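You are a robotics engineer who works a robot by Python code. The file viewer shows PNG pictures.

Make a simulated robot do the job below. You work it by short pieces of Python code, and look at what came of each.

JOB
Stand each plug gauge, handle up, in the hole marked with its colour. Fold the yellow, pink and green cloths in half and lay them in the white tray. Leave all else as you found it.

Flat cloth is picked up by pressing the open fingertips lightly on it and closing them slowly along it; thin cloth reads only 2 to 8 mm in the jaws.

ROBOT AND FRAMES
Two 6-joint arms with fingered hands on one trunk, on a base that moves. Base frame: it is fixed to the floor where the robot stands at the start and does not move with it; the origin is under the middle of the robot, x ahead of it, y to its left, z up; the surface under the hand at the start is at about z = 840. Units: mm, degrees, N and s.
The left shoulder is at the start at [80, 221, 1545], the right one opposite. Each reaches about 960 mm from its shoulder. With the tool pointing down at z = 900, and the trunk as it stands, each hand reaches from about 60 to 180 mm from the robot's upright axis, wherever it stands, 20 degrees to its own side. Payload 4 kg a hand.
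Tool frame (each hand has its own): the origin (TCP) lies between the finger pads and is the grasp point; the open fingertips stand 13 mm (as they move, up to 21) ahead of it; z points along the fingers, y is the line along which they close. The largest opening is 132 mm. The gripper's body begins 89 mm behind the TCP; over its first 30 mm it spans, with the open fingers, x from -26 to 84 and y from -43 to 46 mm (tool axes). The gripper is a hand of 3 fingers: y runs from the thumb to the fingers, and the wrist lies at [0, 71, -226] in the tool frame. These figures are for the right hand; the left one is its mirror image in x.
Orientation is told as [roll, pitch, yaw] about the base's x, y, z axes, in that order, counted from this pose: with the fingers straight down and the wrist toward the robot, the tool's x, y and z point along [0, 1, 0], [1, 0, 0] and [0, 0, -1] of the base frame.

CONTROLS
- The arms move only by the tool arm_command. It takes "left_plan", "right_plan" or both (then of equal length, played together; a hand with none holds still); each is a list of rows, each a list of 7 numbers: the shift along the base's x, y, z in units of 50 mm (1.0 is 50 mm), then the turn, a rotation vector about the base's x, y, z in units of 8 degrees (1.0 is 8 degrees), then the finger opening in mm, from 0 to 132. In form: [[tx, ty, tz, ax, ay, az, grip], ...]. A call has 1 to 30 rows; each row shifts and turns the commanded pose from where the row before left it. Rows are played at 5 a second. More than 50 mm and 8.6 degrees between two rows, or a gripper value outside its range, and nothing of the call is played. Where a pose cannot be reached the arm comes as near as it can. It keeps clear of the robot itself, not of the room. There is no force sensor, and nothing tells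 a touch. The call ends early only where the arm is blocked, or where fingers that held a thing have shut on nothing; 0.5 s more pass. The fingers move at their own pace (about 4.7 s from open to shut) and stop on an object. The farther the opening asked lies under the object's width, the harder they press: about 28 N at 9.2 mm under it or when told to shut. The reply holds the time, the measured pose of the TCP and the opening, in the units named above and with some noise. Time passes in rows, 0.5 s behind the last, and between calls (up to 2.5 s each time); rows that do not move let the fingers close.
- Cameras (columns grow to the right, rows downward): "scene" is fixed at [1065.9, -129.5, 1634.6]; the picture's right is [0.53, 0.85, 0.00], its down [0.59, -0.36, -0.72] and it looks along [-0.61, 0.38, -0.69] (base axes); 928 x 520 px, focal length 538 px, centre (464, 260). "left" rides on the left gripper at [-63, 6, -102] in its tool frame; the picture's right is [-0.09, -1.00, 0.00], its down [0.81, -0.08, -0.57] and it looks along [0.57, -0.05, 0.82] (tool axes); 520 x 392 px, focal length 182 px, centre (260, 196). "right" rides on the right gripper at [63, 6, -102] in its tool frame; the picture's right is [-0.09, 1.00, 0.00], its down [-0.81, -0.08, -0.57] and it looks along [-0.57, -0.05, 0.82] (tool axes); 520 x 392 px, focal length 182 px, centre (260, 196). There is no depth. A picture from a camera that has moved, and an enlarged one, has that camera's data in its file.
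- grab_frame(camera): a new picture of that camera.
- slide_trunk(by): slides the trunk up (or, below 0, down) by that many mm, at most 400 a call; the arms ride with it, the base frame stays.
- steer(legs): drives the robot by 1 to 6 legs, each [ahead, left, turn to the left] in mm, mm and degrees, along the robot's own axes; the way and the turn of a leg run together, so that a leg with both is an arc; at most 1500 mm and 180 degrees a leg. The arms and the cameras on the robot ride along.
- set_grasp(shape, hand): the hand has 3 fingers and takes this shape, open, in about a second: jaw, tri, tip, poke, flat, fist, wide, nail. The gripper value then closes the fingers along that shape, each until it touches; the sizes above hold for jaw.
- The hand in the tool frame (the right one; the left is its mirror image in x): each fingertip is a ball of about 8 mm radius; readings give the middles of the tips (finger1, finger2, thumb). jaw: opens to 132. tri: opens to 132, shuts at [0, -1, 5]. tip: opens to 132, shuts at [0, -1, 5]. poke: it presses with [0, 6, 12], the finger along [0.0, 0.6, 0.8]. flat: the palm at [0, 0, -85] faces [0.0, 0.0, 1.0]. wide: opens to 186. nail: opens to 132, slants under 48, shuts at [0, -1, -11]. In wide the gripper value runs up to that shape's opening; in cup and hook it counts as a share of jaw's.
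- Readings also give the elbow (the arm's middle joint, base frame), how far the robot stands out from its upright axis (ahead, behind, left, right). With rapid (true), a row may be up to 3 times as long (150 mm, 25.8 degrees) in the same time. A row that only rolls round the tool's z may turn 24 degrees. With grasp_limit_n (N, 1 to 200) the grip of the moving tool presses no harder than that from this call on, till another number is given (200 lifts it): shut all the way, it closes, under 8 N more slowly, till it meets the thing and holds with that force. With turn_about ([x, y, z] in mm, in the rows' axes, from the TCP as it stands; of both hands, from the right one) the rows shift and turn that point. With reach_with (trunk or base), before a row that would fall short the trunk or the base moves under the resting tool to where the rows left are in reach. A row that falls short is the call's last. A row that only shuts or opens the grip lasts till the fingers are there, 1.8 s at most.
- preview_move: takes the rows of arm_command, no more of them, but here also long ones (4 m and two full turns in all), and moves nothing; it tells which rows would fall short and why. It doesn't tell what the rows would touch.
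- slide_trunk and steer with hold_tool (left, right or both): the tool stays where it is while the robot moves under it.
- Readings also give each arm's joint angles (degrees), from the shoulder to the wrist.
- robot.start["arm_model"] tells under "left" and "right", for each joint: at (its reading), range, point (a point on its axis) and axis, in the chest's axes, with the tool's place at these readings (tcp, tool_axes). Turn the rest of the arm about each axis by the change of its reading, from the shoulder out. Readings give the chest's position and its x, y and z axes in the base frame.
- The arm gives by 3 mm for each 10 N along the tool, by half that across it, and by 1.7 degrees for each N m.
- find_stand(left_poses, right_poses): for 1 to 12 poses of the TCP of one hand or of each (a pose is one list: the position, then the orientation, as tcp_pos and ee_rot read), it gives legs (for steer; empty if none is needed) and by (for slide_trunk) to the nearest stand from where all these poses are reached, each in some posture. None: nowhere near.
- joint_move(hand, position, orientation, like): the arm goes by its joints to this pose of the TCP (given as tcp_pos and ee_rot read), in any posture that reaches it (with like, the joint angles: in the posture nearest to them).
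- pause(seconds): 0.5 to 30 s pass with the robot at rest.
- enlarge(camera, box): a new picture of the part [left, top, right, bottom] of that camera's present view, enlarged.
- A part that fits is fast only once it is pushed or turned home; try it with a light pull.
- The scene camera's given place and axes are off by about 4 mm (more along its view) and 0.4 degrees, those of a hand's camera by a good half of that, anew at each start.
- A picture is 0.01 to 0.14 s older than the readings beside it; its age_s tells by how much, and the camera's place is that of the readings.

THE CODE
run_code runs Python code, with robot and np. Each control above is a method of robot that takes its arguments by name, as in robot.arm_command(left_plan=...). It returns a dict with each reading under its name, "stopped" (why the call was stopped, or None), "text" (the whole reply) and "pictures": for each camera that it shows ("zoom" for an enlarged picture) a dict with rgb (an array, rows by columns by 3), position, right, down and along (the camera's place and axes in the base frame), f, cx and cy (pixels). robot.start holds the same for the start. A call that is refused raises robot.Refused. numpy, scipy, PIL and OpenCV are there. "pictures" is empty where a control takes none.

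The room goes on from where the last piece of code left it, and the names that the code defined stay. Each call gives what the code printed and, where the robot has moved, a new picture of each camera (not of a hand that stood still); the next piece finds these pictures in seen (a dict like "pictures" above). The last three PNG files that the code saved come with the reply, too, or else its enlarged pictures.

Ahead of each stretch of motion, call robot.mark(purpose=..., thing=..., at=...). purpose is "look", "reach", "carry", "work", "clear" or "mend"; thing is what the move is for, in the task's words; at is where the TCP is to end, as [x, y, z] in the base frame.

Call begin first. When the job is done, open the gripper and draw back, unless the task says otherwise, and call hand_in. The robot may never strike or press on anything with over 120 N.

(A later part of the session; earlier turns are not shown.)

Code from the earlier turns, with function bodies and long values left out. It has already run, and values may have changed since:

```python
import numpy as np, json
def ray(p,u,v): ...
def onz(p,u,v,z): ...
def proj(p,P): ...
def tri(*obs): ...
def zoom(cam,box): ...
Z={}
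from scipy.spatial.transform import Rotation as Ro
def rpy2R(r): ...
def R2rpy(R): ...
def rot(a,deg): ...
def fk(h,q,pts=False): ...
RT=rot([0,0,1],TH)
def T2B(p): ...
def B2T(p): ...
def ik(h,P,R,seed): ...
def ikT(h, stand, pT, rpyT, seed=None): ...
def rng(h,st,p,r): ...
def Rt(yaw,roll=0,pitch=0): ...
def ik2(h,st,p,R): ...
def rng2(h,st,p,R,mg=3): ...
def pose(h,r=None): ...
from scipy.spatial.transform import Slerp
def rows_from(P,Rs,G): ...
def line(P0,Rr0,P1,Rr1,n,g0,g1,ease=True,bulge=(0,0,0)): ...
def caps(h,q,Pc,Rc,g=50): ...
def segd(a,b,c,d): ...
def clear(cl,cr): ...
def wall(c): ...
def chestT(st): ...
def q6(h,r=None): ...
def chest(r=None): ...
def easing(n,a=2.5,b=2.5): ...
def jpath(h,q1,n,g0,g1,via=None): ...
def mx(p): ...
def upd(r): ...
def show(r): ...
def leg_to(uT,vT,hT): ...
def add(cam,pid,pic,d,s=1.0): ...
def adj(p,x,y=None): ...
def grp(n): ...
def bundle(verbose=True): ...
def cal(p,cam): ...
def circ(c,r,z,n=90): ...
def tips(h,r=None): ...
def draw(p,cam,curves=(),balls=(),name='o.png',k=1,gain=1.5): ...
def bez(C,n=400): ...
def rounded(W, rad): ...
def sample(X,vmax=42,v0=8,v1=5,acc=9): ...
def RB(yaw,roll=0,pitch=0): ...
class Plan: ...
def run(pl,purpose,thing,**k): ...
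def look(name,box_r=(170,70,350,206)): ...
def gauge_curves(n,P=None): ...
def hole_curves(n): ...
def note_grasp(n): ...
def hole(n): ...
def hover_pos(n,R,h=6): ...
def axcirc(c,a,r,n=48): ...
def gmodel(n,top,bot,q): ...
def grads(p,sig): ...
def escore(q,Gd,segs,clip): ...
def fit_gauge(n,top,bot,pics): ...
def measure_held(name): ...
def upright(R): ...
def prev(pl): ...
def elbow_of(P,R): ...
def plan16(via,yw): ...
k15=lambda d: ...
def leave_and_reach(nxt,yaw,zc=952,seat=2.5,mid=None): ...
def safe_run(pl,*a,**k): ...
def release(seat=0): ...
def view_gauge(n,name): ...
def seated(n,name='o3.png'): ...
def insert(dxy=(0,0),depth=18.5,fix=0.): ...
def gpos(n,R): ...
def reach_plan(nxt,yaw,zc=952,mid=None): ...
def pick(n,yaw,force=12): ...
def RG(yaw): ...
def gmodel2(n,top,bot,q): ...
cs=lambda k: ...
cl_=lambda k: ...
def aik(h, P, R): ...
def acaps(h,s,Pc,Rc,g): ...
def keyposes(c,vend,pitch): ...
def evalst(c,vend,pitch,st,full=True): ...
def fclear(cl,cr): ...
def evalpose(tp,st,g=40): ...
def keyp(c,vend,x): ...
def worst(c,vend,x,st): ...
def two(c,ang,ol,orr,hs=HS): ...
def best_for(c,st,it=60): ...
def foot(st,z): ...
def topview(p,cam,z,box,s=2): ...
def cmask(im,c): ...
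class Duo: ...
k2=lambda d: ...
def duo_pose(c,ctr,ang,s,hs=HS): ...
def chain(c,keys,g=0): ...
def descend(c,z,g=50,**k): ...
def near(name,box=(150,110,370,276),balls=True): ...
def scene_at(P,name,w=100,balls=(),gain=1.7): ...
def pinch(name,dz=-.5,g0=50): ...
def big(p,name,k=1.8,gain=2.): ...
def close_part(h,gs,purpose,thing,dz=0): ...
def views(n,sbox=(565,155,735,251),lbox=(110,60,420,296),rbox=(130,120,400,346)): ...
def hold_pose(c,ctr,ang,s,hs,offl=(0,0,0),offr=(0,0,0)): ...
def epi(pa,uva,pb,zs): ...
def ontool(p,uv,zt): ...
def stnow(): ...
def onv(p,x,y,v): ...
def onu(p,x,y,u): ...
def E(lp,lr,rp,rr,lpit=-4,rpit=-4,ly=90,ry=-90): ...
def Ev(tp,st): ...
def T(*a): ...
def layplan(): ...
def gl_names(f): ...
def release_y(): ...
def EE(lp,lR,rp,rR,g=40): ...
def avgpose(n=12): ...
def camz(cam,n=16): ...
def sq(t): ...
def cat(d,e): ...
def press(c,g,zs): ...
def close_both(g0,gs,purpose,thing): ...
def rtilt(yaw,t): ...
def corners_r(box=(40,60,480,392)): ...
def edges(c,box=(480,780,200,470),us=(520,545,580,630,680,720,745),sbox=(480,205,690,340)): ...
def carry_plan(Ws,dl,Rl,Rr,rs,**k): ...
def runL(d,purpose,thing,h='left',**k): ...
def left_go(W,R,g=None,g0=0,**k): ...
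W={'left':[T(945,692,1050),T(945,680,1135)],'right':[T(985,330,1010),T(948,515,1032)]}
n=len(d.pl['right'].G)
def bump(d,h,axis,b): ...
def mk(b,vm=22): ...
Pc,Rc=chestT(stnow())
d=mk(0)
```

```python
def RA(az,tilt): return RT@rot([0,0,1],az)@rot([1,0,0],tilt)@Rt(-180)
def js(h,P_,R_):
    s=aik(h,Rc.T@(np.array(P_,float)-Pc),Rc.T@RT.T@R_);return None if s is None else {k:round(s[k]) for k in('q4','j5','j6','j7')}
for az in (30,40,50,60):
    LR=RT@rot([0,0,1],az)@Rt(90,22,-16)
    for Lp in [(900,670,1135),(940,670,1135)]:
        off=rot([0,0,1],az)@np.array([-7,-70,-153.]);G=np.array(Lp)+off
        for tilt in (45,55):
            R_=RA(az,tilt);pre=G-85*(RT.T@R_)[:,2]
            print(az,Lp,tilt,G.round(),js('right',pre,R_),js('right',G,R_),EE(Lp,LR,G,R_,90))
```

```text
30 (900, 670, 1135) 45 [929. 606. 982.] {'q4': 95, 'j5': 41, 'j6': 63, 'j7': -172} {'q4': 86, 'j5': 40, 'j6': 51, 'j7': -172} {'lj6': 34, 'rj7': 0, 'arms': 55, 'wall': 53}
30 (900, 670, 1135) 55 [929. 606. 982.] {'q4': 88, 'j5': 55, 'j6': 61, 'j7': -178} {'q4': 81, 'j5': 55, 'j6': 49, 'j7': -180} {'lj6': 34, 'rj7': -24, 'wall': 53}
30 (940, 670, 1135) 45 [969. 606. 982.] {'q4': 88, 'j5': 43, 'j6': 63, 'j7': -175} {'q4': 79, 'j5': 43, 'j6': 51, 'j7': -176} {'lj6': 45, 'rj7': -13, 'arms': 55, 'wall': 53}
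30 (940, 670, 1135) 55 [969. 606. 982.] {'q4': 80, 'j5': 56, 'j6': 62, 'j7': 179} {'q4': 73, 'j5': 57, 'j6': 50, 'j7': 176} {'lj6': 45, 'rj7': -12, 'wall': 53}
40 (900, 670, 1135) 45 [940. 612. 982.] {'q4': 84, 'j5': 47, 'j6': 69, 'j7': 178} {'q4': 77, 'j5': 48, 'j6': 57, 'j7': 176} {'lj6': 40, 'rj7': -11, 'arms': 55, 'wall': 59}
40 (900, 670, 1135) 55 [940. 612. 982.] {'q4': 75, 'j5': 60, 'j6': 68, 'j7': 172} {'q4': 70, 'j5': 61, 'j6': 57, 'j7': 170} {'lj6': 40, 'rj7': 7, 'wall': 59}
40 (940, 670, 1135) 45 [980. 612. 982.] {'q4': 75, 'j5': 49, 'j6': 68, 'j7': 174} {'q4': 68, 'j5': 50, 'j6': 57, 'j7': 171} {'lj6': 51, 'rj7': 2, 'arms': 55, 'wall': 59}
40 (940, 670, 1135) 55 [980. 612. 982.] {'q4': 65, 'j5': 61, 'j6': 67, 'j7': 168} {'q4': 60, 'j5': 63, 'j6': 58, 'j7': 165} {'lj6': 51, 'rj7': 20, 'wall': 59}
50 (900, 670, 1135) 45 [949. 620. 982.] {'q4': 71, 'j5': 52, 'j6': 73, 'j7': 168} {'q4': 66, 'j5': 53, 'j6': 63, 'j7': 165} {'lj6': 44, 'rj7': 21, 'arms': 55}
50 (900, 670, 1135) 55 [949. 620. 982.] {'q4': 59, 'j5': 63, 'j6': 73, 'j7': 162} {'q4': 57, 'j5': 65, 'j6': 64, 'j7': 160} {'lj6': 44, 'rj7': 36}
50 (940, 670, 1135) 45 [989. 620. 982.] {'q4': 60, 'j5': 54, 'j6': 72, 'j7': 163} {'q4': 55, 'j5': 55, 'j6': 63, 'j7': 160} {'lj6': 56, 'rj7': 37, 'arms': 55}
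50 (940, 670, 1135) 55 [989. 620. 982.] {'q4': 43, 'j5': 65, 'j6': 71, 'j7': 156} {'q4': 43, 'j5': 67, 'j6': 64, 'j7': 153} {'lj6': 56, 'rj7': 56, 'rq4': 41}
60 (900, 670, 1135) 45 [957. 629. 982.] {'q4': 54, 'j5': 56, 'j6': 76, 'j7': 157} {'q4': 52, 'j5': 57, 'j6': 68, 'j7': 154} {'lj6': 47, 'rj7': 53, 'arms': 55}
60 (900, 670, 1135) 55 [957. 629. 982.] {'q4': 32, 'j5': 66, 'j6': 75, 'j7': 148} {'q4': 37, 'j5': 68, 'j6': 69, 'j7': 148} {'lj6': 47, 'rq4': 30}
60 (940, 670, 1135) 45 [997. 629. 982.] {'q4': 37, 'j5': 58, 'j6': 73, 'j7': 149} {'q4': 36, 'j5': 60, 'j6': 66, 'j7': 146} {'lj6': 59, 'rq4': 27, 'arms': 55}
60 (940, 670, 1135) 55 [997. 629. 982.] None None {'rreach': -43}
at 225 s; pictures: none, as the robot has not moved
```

```python
def farwall(h,P_,R_,g=90):
    s=aik(h,Rc.T@(np.array(P_,float)-Pc),Rc.T@RT.T@R_)
    if s is None: return None
    return round(min(1137-max(a[0][0],a[1][0])-a[2] for a in acaps(h,s,Pc,Rc,g).values()))
for az in (55,62,70):
    LR=RT@rot([0,0,1],az)@Rt(90,22,-16)
    for Lp in [(780,660,1135),(820,660,1135),(820,620,1135)]:
        off=rot([0,0,1],az)@np.array([-7,-70,-153.]);G=np.array(Lp)+off
        for tilt in (42,52):
            R_=RA(az,tilt);pre=G-75*(RT.T@R_)[:,2]
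            print(az,Lp,tilt,G.round(),js('right',pre,R_),js('right',G,R_),EE(Lp,LR,G,R_,90),farwall('right',pre,R_))
```

```text
55 (780, 660, 1135) 42 [833. 614. 982.] {'q4': 93, 'j5': 47, 'j6': 75, 'j7': 175} {'q4': 88, 'j5': 47, 'j6': 65, 'j7': 173} {'lj6': 19, 'lq4': 54, 'rj7': -2, 'arms': 50} 115
55 (780, 660, 1135) 52 [833. 614. 982.] {'q4': 84, 'j5': 58, 'j6': 75, 'j7': 171} {'q4': 81, 'j5': 58, 'j6': 66, 'j7': 169} {'lj6': 19, 'lq4': 54, 'rj7': 10} 86
55 (820, 660, 1135) 42 [873. 614. 982.] {'q4': 86, 'j5': 49, 'j6': 76, 'j7': 171} {'q4': 81, 'j5': 49, 'j6': 66, 'j7': 169} {'lj6': 26, 'rj7': 9, 'arms': 50} 75
55 (820, 660, 1135) 52 [873. 614. 982.] {'q4': 76, 'j5': 59, 'j6': 76, 'j7': 168} {'q4': 74, 'j5': 60, 'j6': 67, 'j7': 165} {'lj6': 26, 'rj7': 20} 46
55 (820, 620, 1135) 42 [873. 574. 982.] {'q4': 90, 'j5': 50, 'j6': 79, 'j7': 170} {'q4': 86, 'j5': 50, 'j6': 70, 'j7': 167} {'lj6': 26, 'rj7': 15, 'arms': 50} 75
55 (820, 620, 1135) 52 [873. 574. 982.] {'q4': 80, 'j5': 60, 'j6': 80, 'j7': 166} {'q4': 79, 'j5': 60, 'j6': 71, 'j7': 164} {'lj6': 26, 'rj7': 23} 46
62 (780, 660, 1135) 42 [839. 621. 982.] {'q4': 86, 'j5': 50, 'j6': 78, 'j7': 169} {'q4': 82, 'j5': 50, 'j6': 69, 'j7': 166} {'lj6': 19, 'lq4': 57, 'rj7': 17, 'arms': 50} 90
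62 (780, 660, 1135) 52 [839. 621. 982.] {'q4': 76, 'j5': 60, 'j6': 79, 'j7': 165} {'q4': 74, 'j5': 60, 'j6': 70, 'j7': 163} {'lj6': 19, 'lq4': 57, 'rj7': 26} 59
62 (820, 660, 1135) 42 [879. 621. 982.] {'q4': 78, 'j5': 51, 'j6': 79, 'j7': 165} {'q4': 74, 'j5': 51, 'j6': 70, 'j7': 163} {'lj6': 27, 'rj7': 28, 'arms': 50} 50
62 (820, 660, 1135) 52 [879. 621. 982.] {'q4': 66, 'j5': 61, 'j6': 79, 'j7': 162} {'q4': 66, 'j5': 61, 'j6': 71, 'j7': 159} {'lj6': 27, 'rj7': 38} 19
62 (820, 620, 1135) 42 [879. 581. 982.] {'q4': 83, 'j5': 52, 'j6': 83, 'j7': 164} {'q4': 80, 'j5': 52, 'j6': 74, 'j7': 161} {'lj6': 26, 'rj7': 32, 'arms': 50} 50
62 (820, 620, 1135) 52 [879. 581. 982.] {'q4': 71, 'j5': 61, 'j6': 83, 'j7': 161} {'q4': 71, 'j5': 61, 'j6': 76, 'j7': 159} {'lj6': 26, 'rj7': 38} 19
70 (780, 660, 1135) 42 [843. 629. 982.] {'q4': 77, 'j5': 52, 'j6': 82, 'j7': 162} {'q4': 74, 'j5': 53, 'j6': 74, 'j7': 160} {'lj6': 19, 'rj7': 37, 'arms': 50} 65
70 (780, 660, 1135) 52 [843. 629. 982.] {'q4': 64, 'j5': 61, 'j6': 82, 'j7': 159} {'q4': 65, 'j5': 62, 'j6': 75, 'j7': 157} {'lj6': 19, 'rj7': 45} 31
70 (820, 660, 1135) 42 [883. 629. 982.] {'q4': 68, 'j5': 53, 'j6': 82, 'j7': 158} {'q4': 66, 'j5': 54, 'j6': 74, 'j7': 155} {'lj6': 27, 'rj7': 50, 'arms': 50} 25
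70 (820, 660, 1135) 52 [883. 629. 982.] {'q4': 53, 'j5': 62, 'j6': 82, 'j7': 154} {'q4': 54, 'j5': 63, 'j6': 76, 'j7': 152} {'lj6': 27, 'rj7': 59} -9
70 (820, 620, 1135) 42 [883. 589. 982.] {'q4': 73, 'j5': 54, 'j6': 86, 'j7': 158} {'q4': 72, 'j5': 54, 'j6': 78, 'j7': 155} {'lj6': 25, 'lj7': 50, 'rj7': 51, 'arms': 50} 25
70 (820, 620, 1135) 52 [883. 589. 982.] {'q4': 60, 'j5': 62, 'j6': 86, 'j7': 155} {'q4': 62, 'j5': 62, 'j6': 80, 'j7': 153} {'lj6': 25, 'lj7': 50, 'rj7': 57} -9
at 225 s; pictures: none, as the robot has not moved
```

```python
AZ=65;LR=RT@rot([0,0,1],AZ)@Rt(90,22,-16);RR=RA(AZ,42)
d=Duo(0,50)
d.go({'left':[T(895,685,1060),T(880,678,1138),T(795,642,1140)]},{'left':LR},rad=45,rs=(.25,1),vmax=17,v0=6,v1=3,acc=4)
n=len(d.pl['left'].P)-1
X=rounded([d.pl['right'].P[0],T(985,400,1040),T(922,572,1066)],60);ln=np.r_[0,np.cumsum(np.linalg.norm(np.diff(X,axis=0),axis=1))];sl=Slerp([0,1],Ro.from_matrix([d.pl['right'].R[0],RR]))
for i in range(1,n+1):
    t=i/n;t=t*t*(3-2*t);d.add('right',[np.interp(t*ln[-1],ln,X[:,k]) for k in range(3)],sl(t).as_matrix(),50+42*min(1,1.5*t))
print(d.check());print(d.prev());print([farwall('right',B2T(p),R_) for p,R_ in zip(d.pl['right'].P,d.pl['right'].R)])
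print([round(float(np.linalg.norm(a-b))) for a,b in zip(d.pl['left'].P,d.pl['right'].P)])
```

```text
{'n': 19, 'steps': [array([16. ,  5.5]), array([31.4,  3.7])], 'lj6': (16, 13), 'rj7': (18, 19)}
['every row is in reach']
[39, 38, 38, 37, 36, 35, 34, 33, 33, 31, 28, 28, 30, 32, 35, 38, 40, 42, 44, 44]
[493, 490, 482, 469, 452, 432, 410, 385, 359, 331, 303, 276, 249, 224, 203, 186, 174, 167, 164, 163]
at 225 s; pictures: scene
```

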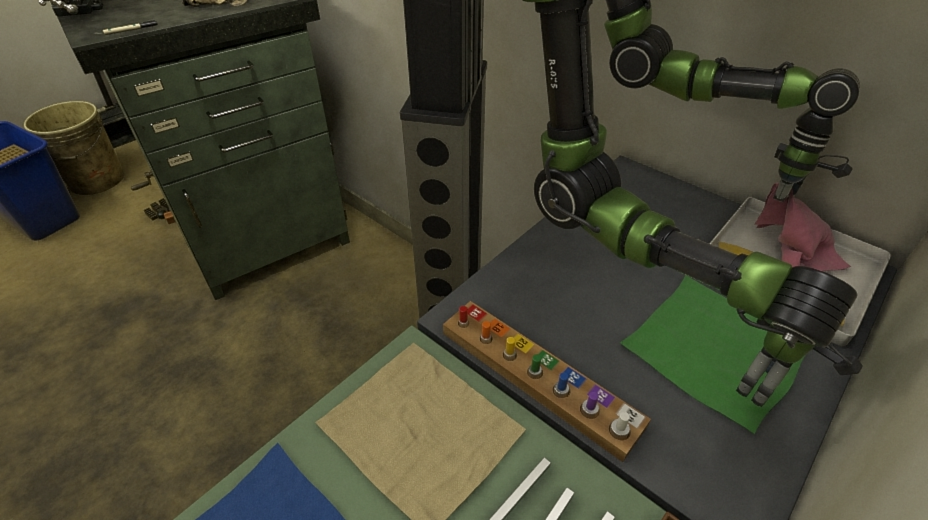

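```python
r=d.run('mend','pink cloth')
views('f5',(690,90,920,260),(100,40,460,311),(60,60,460,392))
```

```text
mend pink cloth t 229.4 stop None chest [286.3, 447.7, 1514.9]
  left T [ 794.9  642.3 1140.6] err [-0.1  0.3  0.6] [0.2 0.4 0.1] w 1.2 [[-12.0, 6.5, 4.6], [11.5, 7.4, 5.5], [-0.8, -8.1, 3.0]]
  right T [ 921.7  572.4 1066.2] err [-0.3  0.4  0.2] [-0.1 -0.1  0.2] w 91.8 [[11.5, 54.5, 5.8], [-12.6, 54.3, 5.1], [-0.2, -54.7, 4.2]]
at 230 s; pictures: scene, right, left, o1.png, o2.png, o3.png
```

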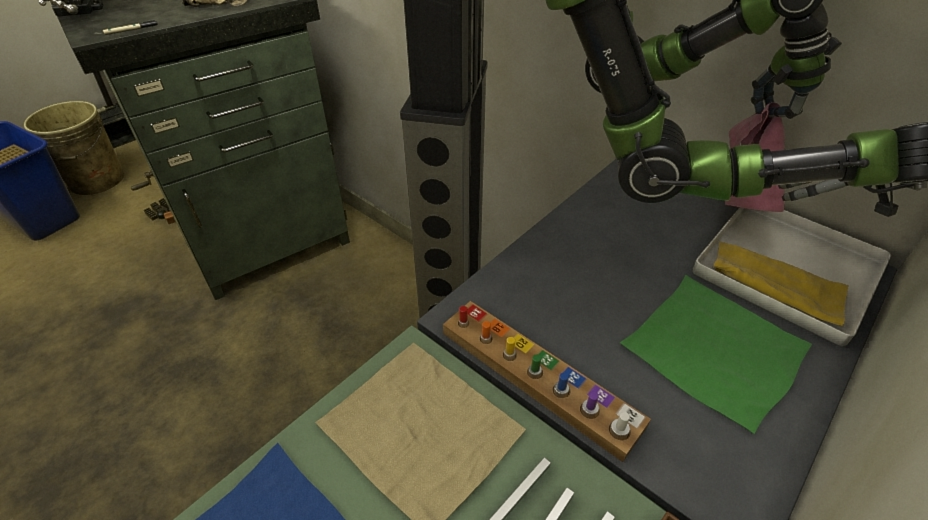

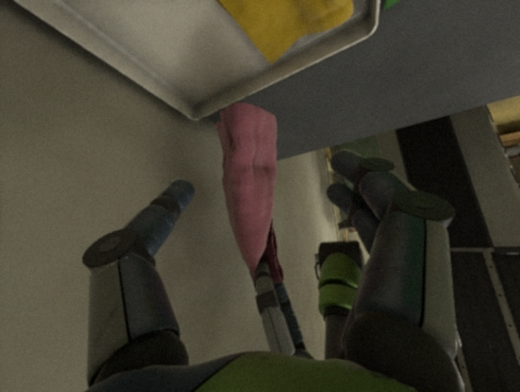

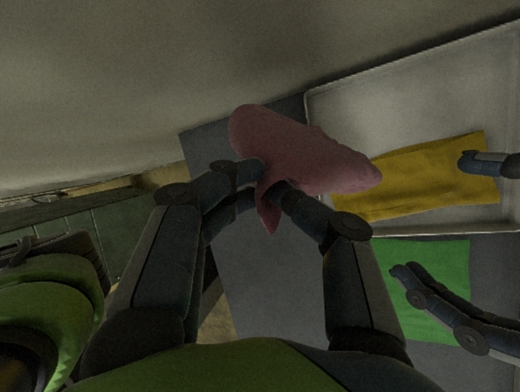

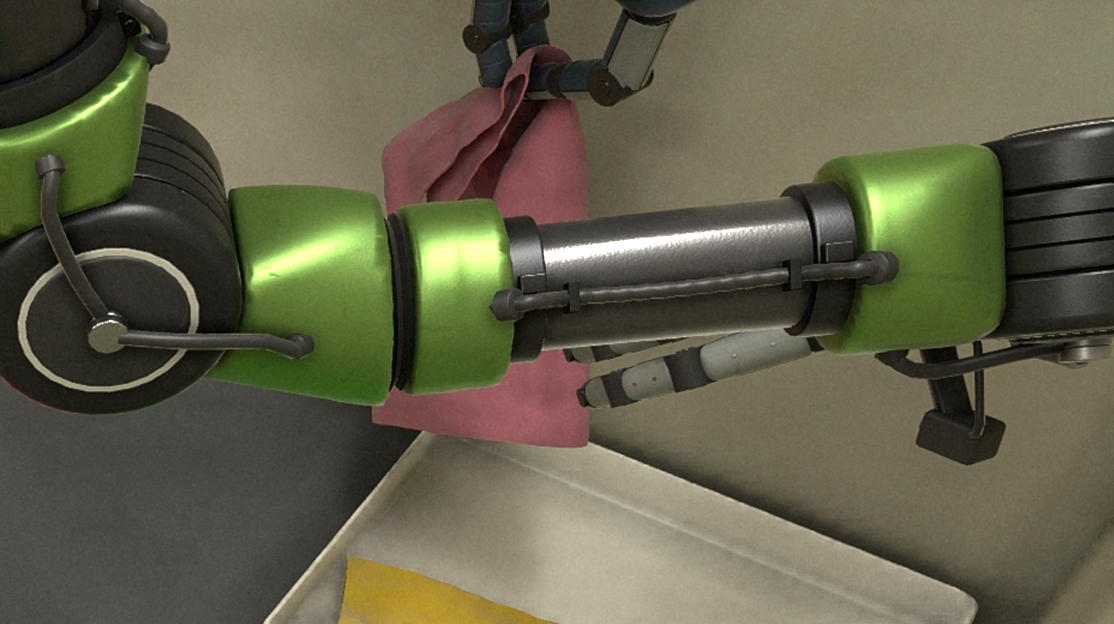

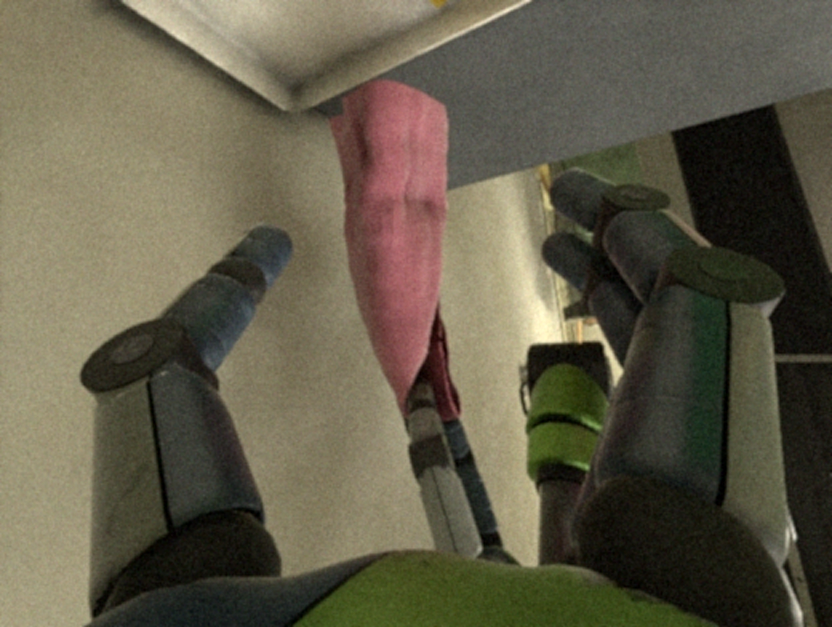

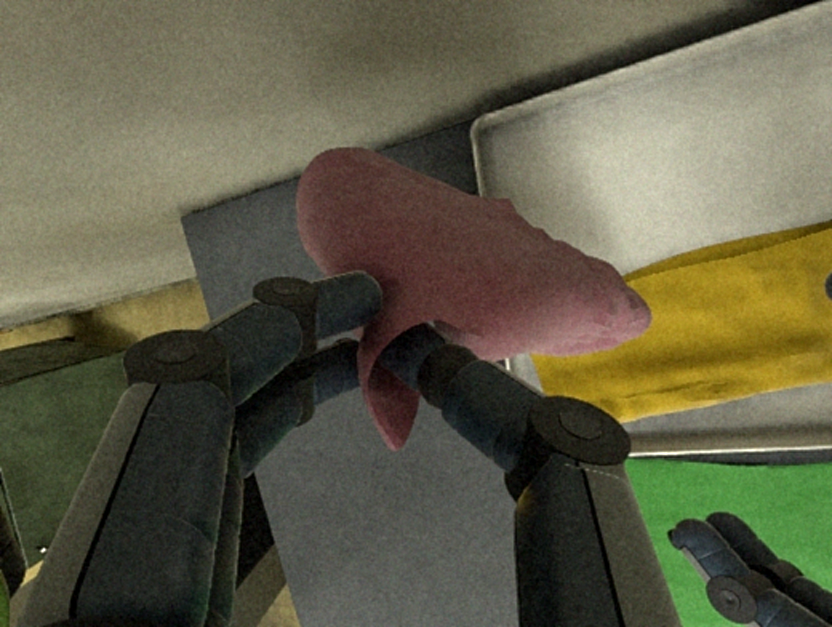

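```python
z=zoom('right',[180,85,330,198]);big(z,'o1.png',k=2,gain=2.2);Z['f6rz']=z
z=zoom('scene',[715,180,815,236]);big(z,'o2.png',k=1.2,gain=2.4);Z['f6sz']=z
z=zoom('left',[280,110,400,200]);big(z,'o3.png',k=1.8,gain=3);Z['f6lz']=z
```

```text
at 231 s; pictures: o1.png, o2.png, o3.png
```

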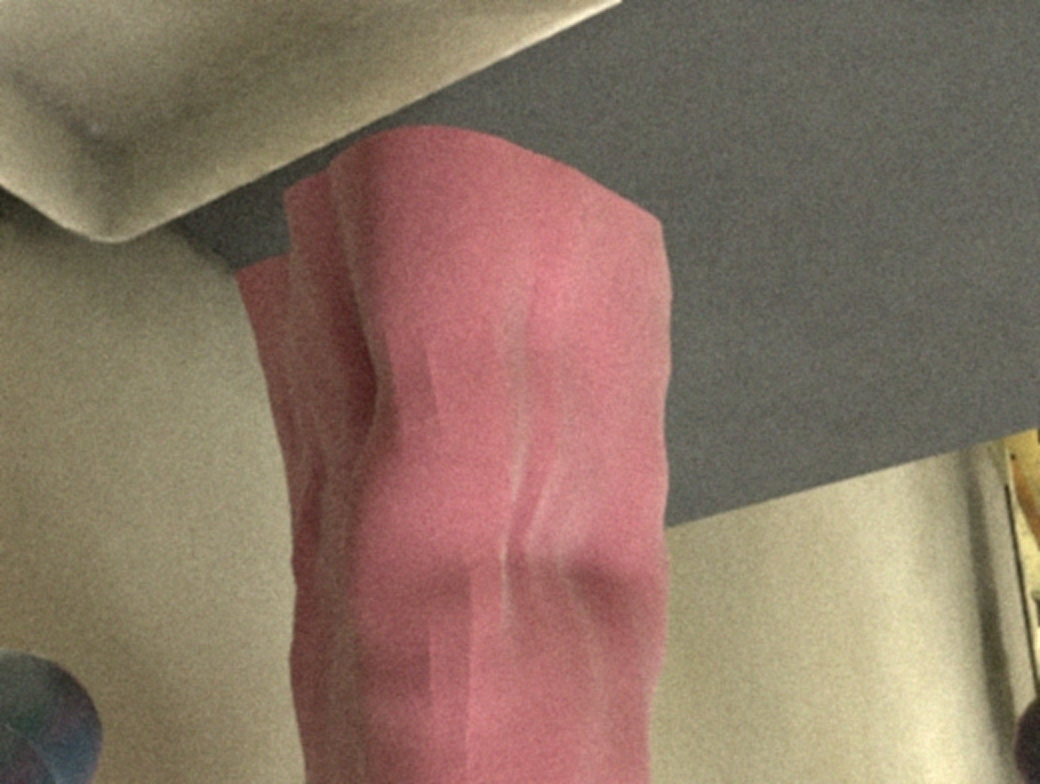

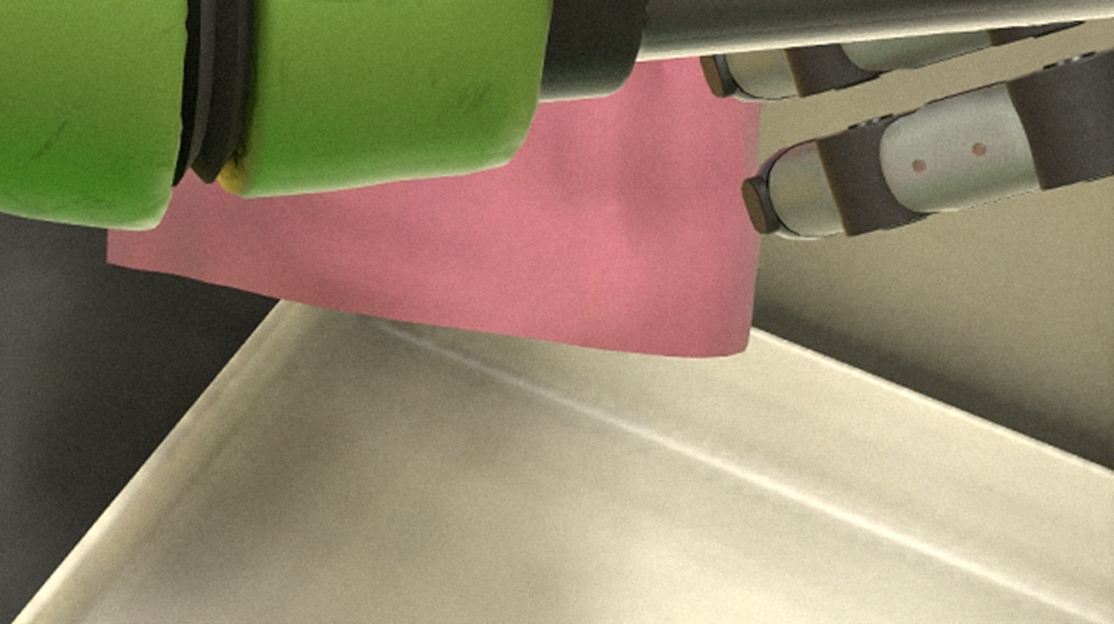

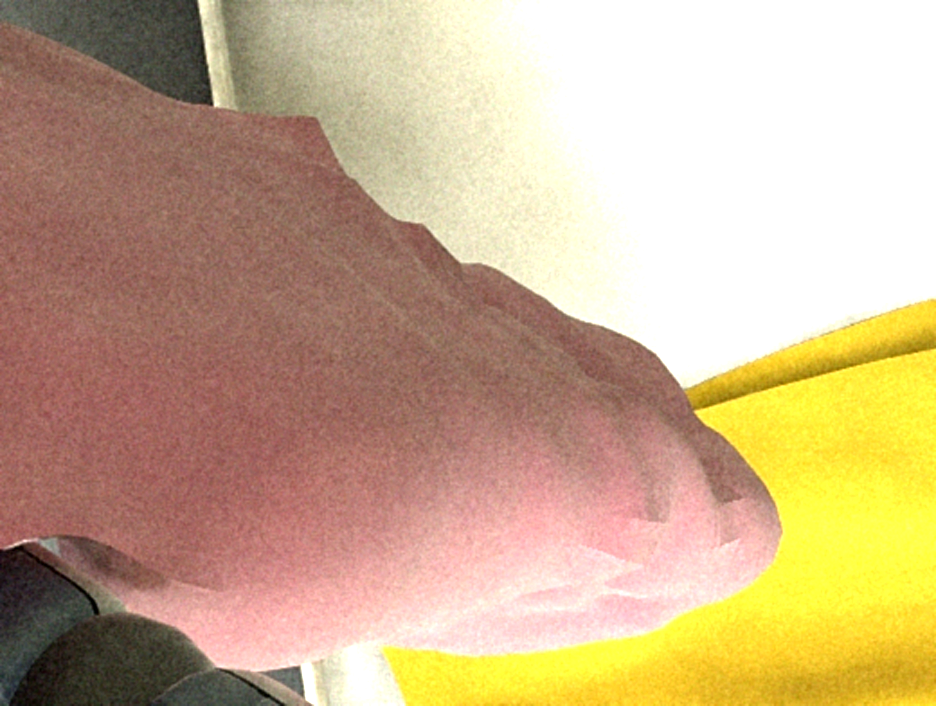

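```python
r_=cal(Z['f6rz'],'right');s_=cal(Z['f6sz'],'scene');l_=cal(Z['f6lz'],'left');PR,RRm=pose('right');PL=pose('left')[0]
def rep(nm,X,e=None): print(nm,'T',B2T(X).round(1),'tool',(RRm.T@(X-PR)).round(1),'dL',np.linalg.norm(X-PL).round(),e)
rep('outer corner',*tri((r_,236/2,272/2),(l_,318/1.8,118/1.8)))
rep('apex',*tri((r_,435/2,126/2),(l_,781/1.8,535/1.8)))
rep('apex s',*tri((r_,435/2,126/2),(s_,747/1.2,348/1.2)))
rep('crease1',*tri((r_,432/2,350/2),(l_,742/1.8,500/1.8)))
rep('crease2',*tri((r_,472/2,600/2),(l_,640/1.8,570/1.8)))
# inner layer's end edge: intersect right-camera edge pixels with the scene's edge curve
Es=np.array([(108,263),(170,273),(280,299),(380,318),(470,331),(570,346),(660,356),(720,357),(747,348)])/1.2
def on_curve(p1,px,p2,C,rng=(60,400)):
    o,dd=ray(p1,*px);ts=np.arange(*rng,.5);X=o+ts[:,None]*dd;pp=proj(p2,X)
    Cd=np.vstack([np.linspace(C[i],C[i+1],40) for i in range(len(C)-1)]);D=np.linalg.norm(pp[:,None]-Cd[None],axis=2).min(1);i=D.argmin();return X[i],D[i].round(1)
for px in [(480,133),(550,157),(610,191),(660,218)]: rep(str(px),*on_curve(r_,np.array(px)/2,s_,Es))
o,dd=ray(s_,108/1.2,263/1.2)
for v in (620,640,660,680): rep('inner corner?',T2B(onv(s_,108/1.2,263/1.2,v)),(proj(r_,T2B(onv(s_,108/1.2,263/1.2,v)))*2).round())
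```

```text
outer corner T [833.8 693.4 920. ] tool [  0.4 -73.2 195.9] dL 230.0 [array([0.3, 0. ]), array([ 0.2, -0.3])]
apex T [897.9 600.6 969.9] tool [ 39.4 -15.7  94. ] dL 204.0 [array([-5.4, -0.4]), array([-2.8,  4.4])]
apex s T [900.3 597.4 974. ] tool [ 39.3 -13.8  88.6] dL 202.0 [array([-0.2,  2.3]), array([0.1, 2.7])]
crease1 T [887.  611.3 995.2] tool [ 11.7 -20.8  84.8] dL 175.0 [array([-10. ,  -0.4]), array([-5.7,  9.3])]
crease2 T [ 869.5  612.9 1028.3] tool [-22.7 -14.9  71.2] dL 138.0 [array([2.7, 0.2]), array([ 1.7, -2.9])]
(480, 133) T [898.  591.6 975.3] tool [38.6 -7.7 87.4] dL 201.0 0.2
(550, 157) T [882.7 589.  969.8] tool [ 32.8   1.2 100.1] dL 199.0 0.3
(610, 191) T [866.1 587.2 965.4] tool [ 25.1   9.8 113. ] dL 197.0 0.5
(660, 218) T [853.1 584.3 963.3] tool [ 18.7  17.9 121.6] dL 195.0 0.8
inner corner? T [792.7 620.  925.8] tool [ -8.3  10.7 196. ] dL 216.0 [612. 277.]
inner corner? T [789.1 640.  912.4] tool [ -8.   -6.  213.8] dL 228.0 [539. 263.]
inner corner? T [785.5 660.  898.9] tool [ -7.7 -22.6 231.7] dL 243.0 [473. 251.]
inner corner? T [781.9 680.  885.4] tool [ -7.4 -39.3 249.5] dL 258.0 [414. 239.]
at 231 s; pictures: none, as the robot has not moved
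```

```python
G=PR+RRm@np.array([-2.5,-16,102.]);RG=RA(AZ+2,51)
G=G+RRm[:,2]*5-RG[:,2]*5
d=Duo(0,92);d.go({'right':[PR+RRm@np.array([4,-14,45.]),G]},{'right':RG},g=80,rad=25,rs=(0,.8),gs=(.5,1),vmax=22,v0=6,v1=4,acc=6)
for g in (74,68,62,56,50,44,38,32,26,20): d.add('right',G,RG,g)
for i in range(len(d.pl['right'].P)-1): d.add('left',d.pl['left'].P[0],d.pl['left'].R[0],0)
print(B2T(G).round(1),np.linalg.norm(G-PL).round(1),d.check(),[farwall('right',B2T(p),R_) for p,R_ in zip(d.pl['right'].P,d.pl['right'].R)])
r=runL(d,'mend','pink cloth',h='right')
views('f7',(690,120,890,268),(180,60,460,271),(130,60,400,264))
```

```text
[865.4 616.1 991.3] 167.1 {'n': 18, 'steps': [array([0., 0.]), array([20.8,  2.3])], 'lj6': (18, 0), 'rj7': (18, 0)} [44, 44, 45, 47, 51, 57, 65, 71, 74, 74, 74, 74, 74, 74, 74, 74, 74, 74, 74]
mend pink cloth t 237.3 stop None chest [286.1, 447.9, 1514.9] 
  right [864.7 616.3 991.2] err [-0.7  0.3 -0.1] w 24.4 [[12.4, 18.9, 3.9], [-12.2, 19.2, 4.6], [-0.8, -16.2, 1.9]]
at 237 s; pictures: scene, right, o1.png, o2.png, o3.png
```

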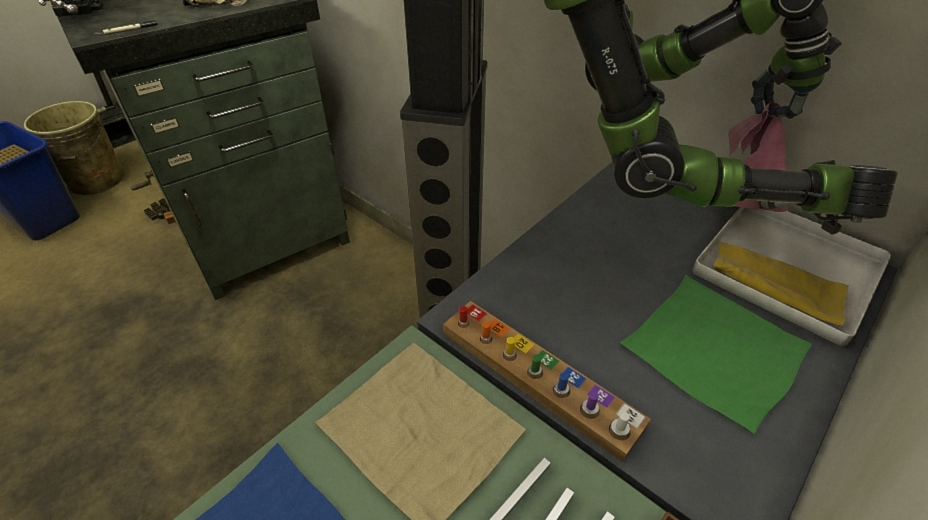

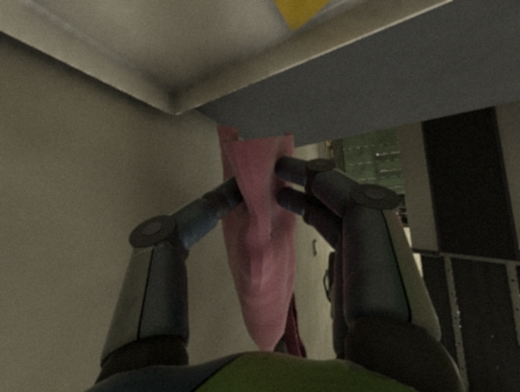

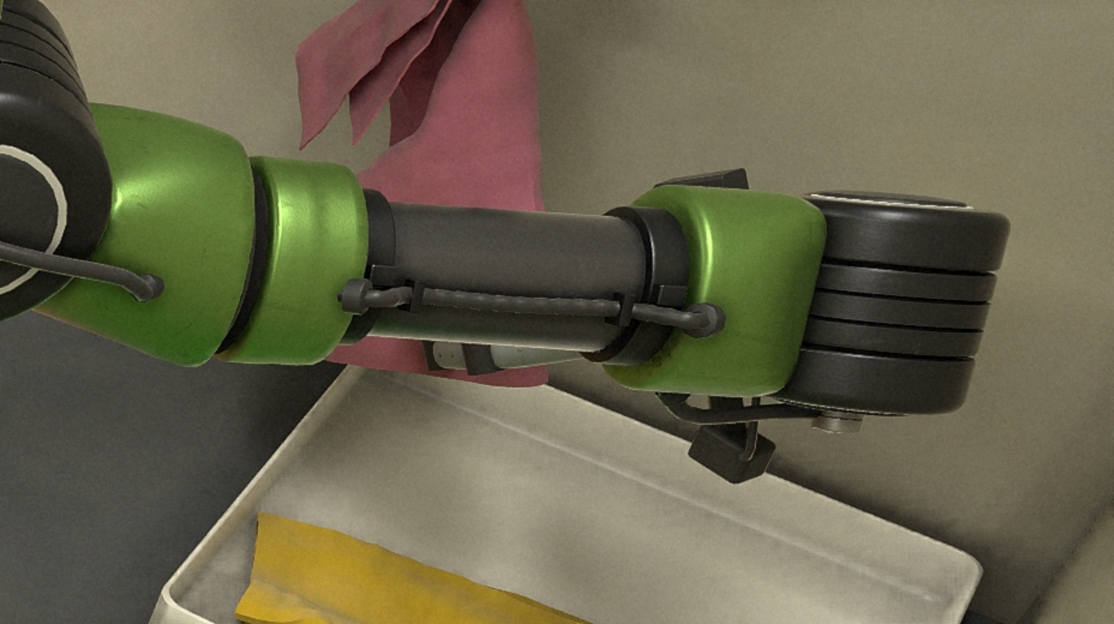

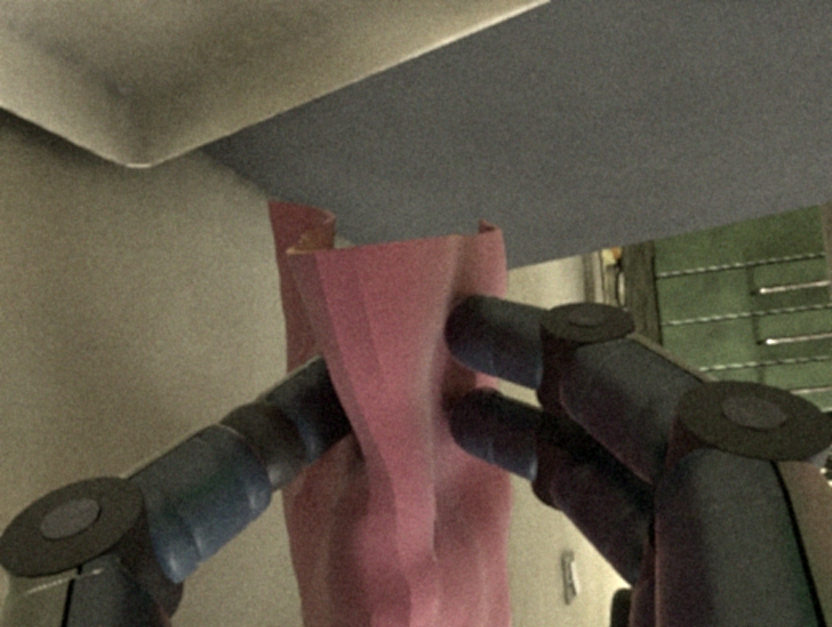

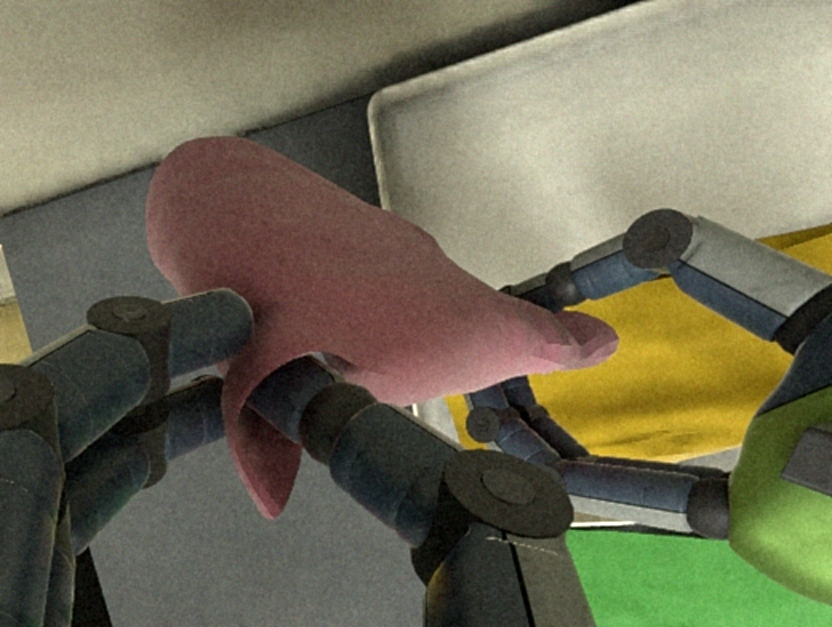

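```python
d=Duo(0,20)
for g in (15,10,5,0,0,0):
    for h in('left','right'): d.add(h,d.pl[h].P[0],d.pl[h].R[0],g if h=='right' else 0)
r=runL(d,'mend','pink cloth',h='right',grasp_limit_n=5)
views('f8',(690,120,890,268),(180,60,460,271),(170,90,350,226))
```

```text
mend pink cloth t 239.4 stop None chest [286.1, 447.9, 1514.9] 
  right [864.6 616.2 991.2] err [-0.  -0.1  0. ] w 9.2 [[12.1, 11.0, 4.4], [-11.8, 9.0, 3.2], [0.2, -8.1, 1.9]]
at 240 s; pictures: scene, right, o1.png, o2.png, o3.png
```

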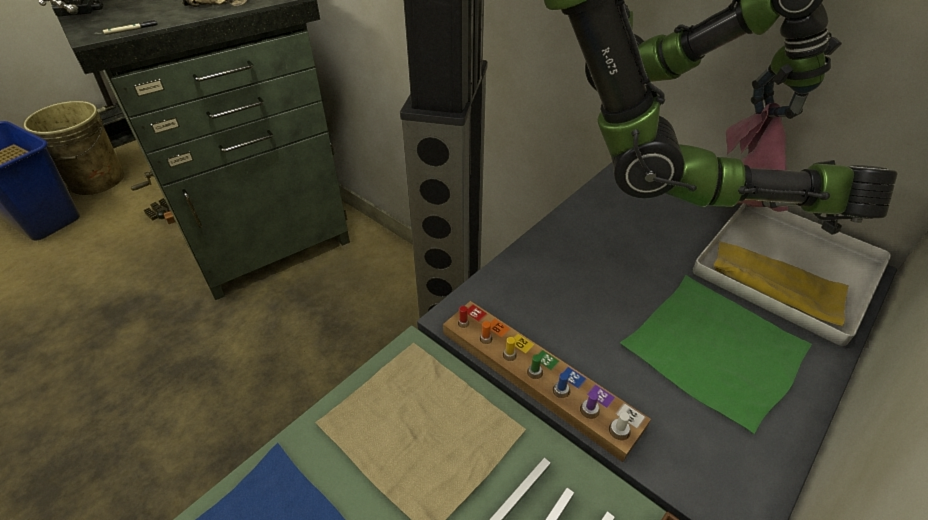

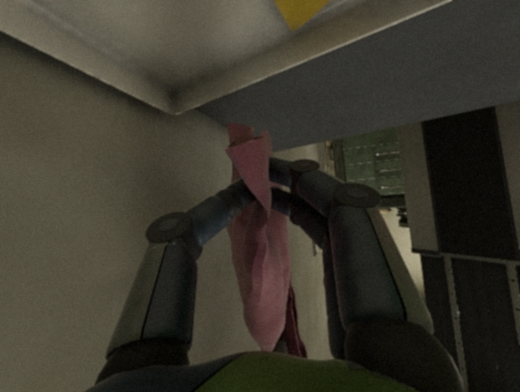

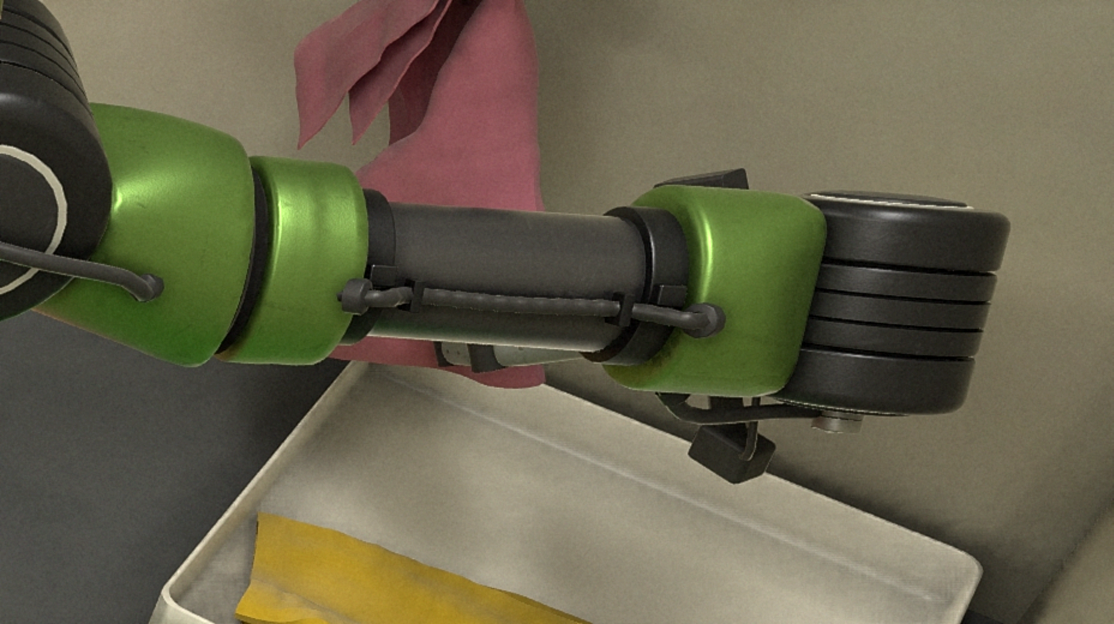

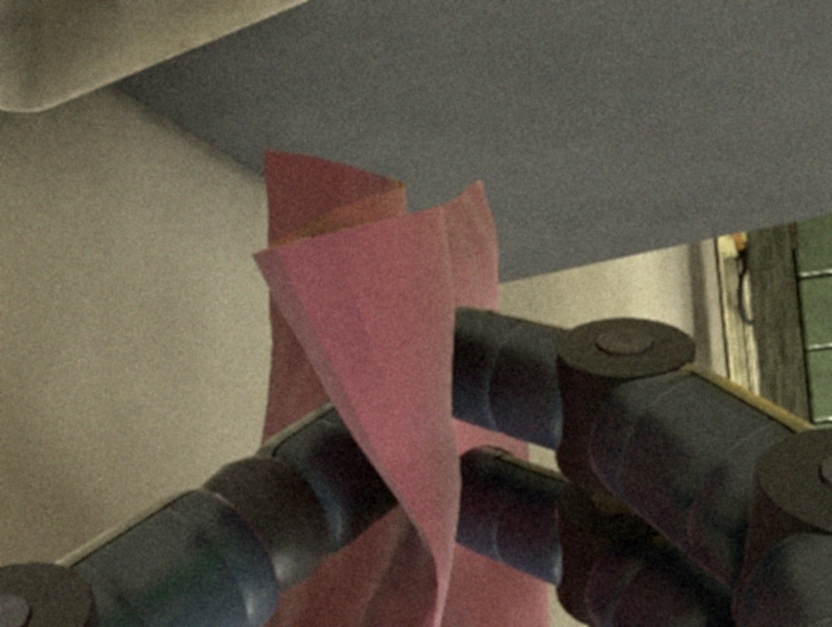

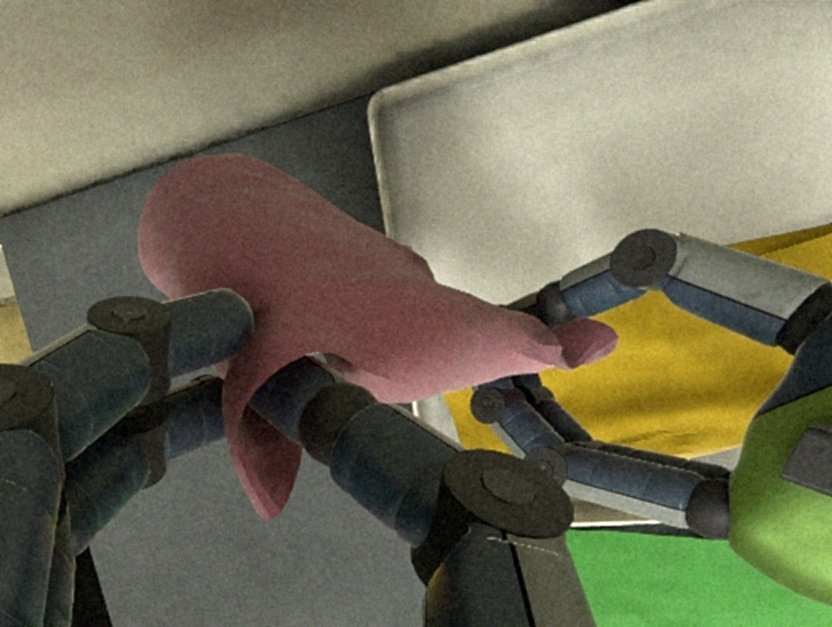

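```python
def unhang(Lend,Rend,RL,RR_,n=18,zb=10):
    d=Duo(0,0);La,Ra=B2T(d.pl['left'].P[0]),B2T(d.pl['right'].P[0]);Lend=np.array(Lend,float);Rend=np.array(Rend,float)
    v0=Ra-La;v1=Rend-Lend;l0,l1=np.linalg.norm(v0),np.linalg.norm(v1);ax=np.cross(v0,v1);an=np.degrees(np.arccos(v0@v1/l0/l1));ax/=np.linalg.norm(ax)
    sl={h:Slerp([0,1],Ro.from_matrix([d.pl[h].R[0],R_])) for h,R_ in(('left',RL),('right',RR_))}
    for i in range(1,n+1):
        t=i/n;t=.5-.5*np.cos(np.pi*t);vec=rot(ax,an*t)@v0/l0*(l0+(l1-l0)*t**2)
        Rp=Ra+(Rend-Ra)*t+np.array([0,0,zb*np.sin(np.pi*t)])
        d.add('right',T2B(Rp),sl['right'](t).as_matrix(),0);d.add('left',T2B(Rp-vec),sl['left'](t).as_matrix(),0)
    return d
d=unhang((869,672,985),(1043,672,982),RB(90,22,-3),RB(-90,20,-10),zb=18)
print(d.check(),d.prev());print([farwall('right',B2T(p),R_,10) for p,R_ in zip(d.pl['right'].P,d.pl['right'].R)])
for h in('left','right'): print(h,[tuple(int(x) for x in B2T(p).round()) for p in d.pl[h].P])
```

```text
{'n': 18, 'steps': [array([19.2,  5.7]), array([16.3,  5.6])], 'lj6': (16, 7), 'rj7': (39, 0), 'arms': (28, 18)} ['every row is in reach']
[75, 75, 74, 72, 70, 68, 66, 65, 64, 63, 59, 51, 44, 38, 33, 29, 27, 25, 24]
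left [(795, 643, 1140), (795, 643, 1140), (795, 644, 1139), (796, 645, 1138), (796, 647, 1136), (798, 650, 1132), (800, 652, 1126), (803, 655, 1119), (807, 657, 1108), (813, 660, 1095), (819, 662, 1080), (827, 664, 1064), (835, 666, 1046), (843, 668, 1030), (852, 669, 1015), (859, 671, 1002), (864, 671, 993), (868, 672, 987), (869, 672, 985)]
right [(865, 616, 991), (866, 617, 992), (870, 618, 993), (877, 620, 994), (886, 623, 997), (897, 626, 999), (909, 630, 1002), (923, 635, 1004), (938, 639, 1005), (954, 644, 1005), (969, 649, 1003), (984, 654, 1000), (998, 658, 997), (1011, 662, 993), (1022, 665, 990), (1031, 668, 986), (1038, 670, 984), (1042, 672, 982), (1043, 672, 982)]
at 241 s; pictures: scene
```

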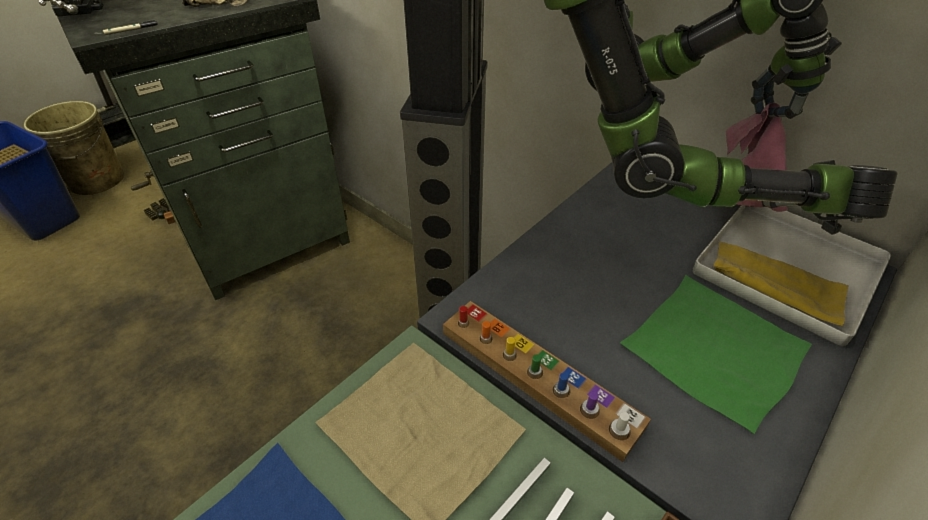

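```python
r=d.run('carry','pink cloth')
views('f9',(678,150,928,291),(100,60,420,301),(100,0,420,281))
```

```text
carry pink cloth t 245.2 stop None chest [286.3, 448.4, 1514.9]
  left T [869.  671.8 984.8] err [-0.  -0.2 -0.2] [ 0.1 -0.2 -0.1] w 1.2 [[-12.0, 6.5, 4.6], [11.5, 7.4, 5.5], [-0.8, -8.1, 3.0]]
  right T [1043.3  672.2  981.7] err [ 0.3  0.2 -0.3] [-0.1  0.3  0.1] w 1.8 [[12.3, 8.5, 4.4], [-11.7, 7.7, 3.7], [-0.7, -6.0, 3.2]]
at 245 s; pictures: scene, right, left, o1.png, o2.png, o3.png
```

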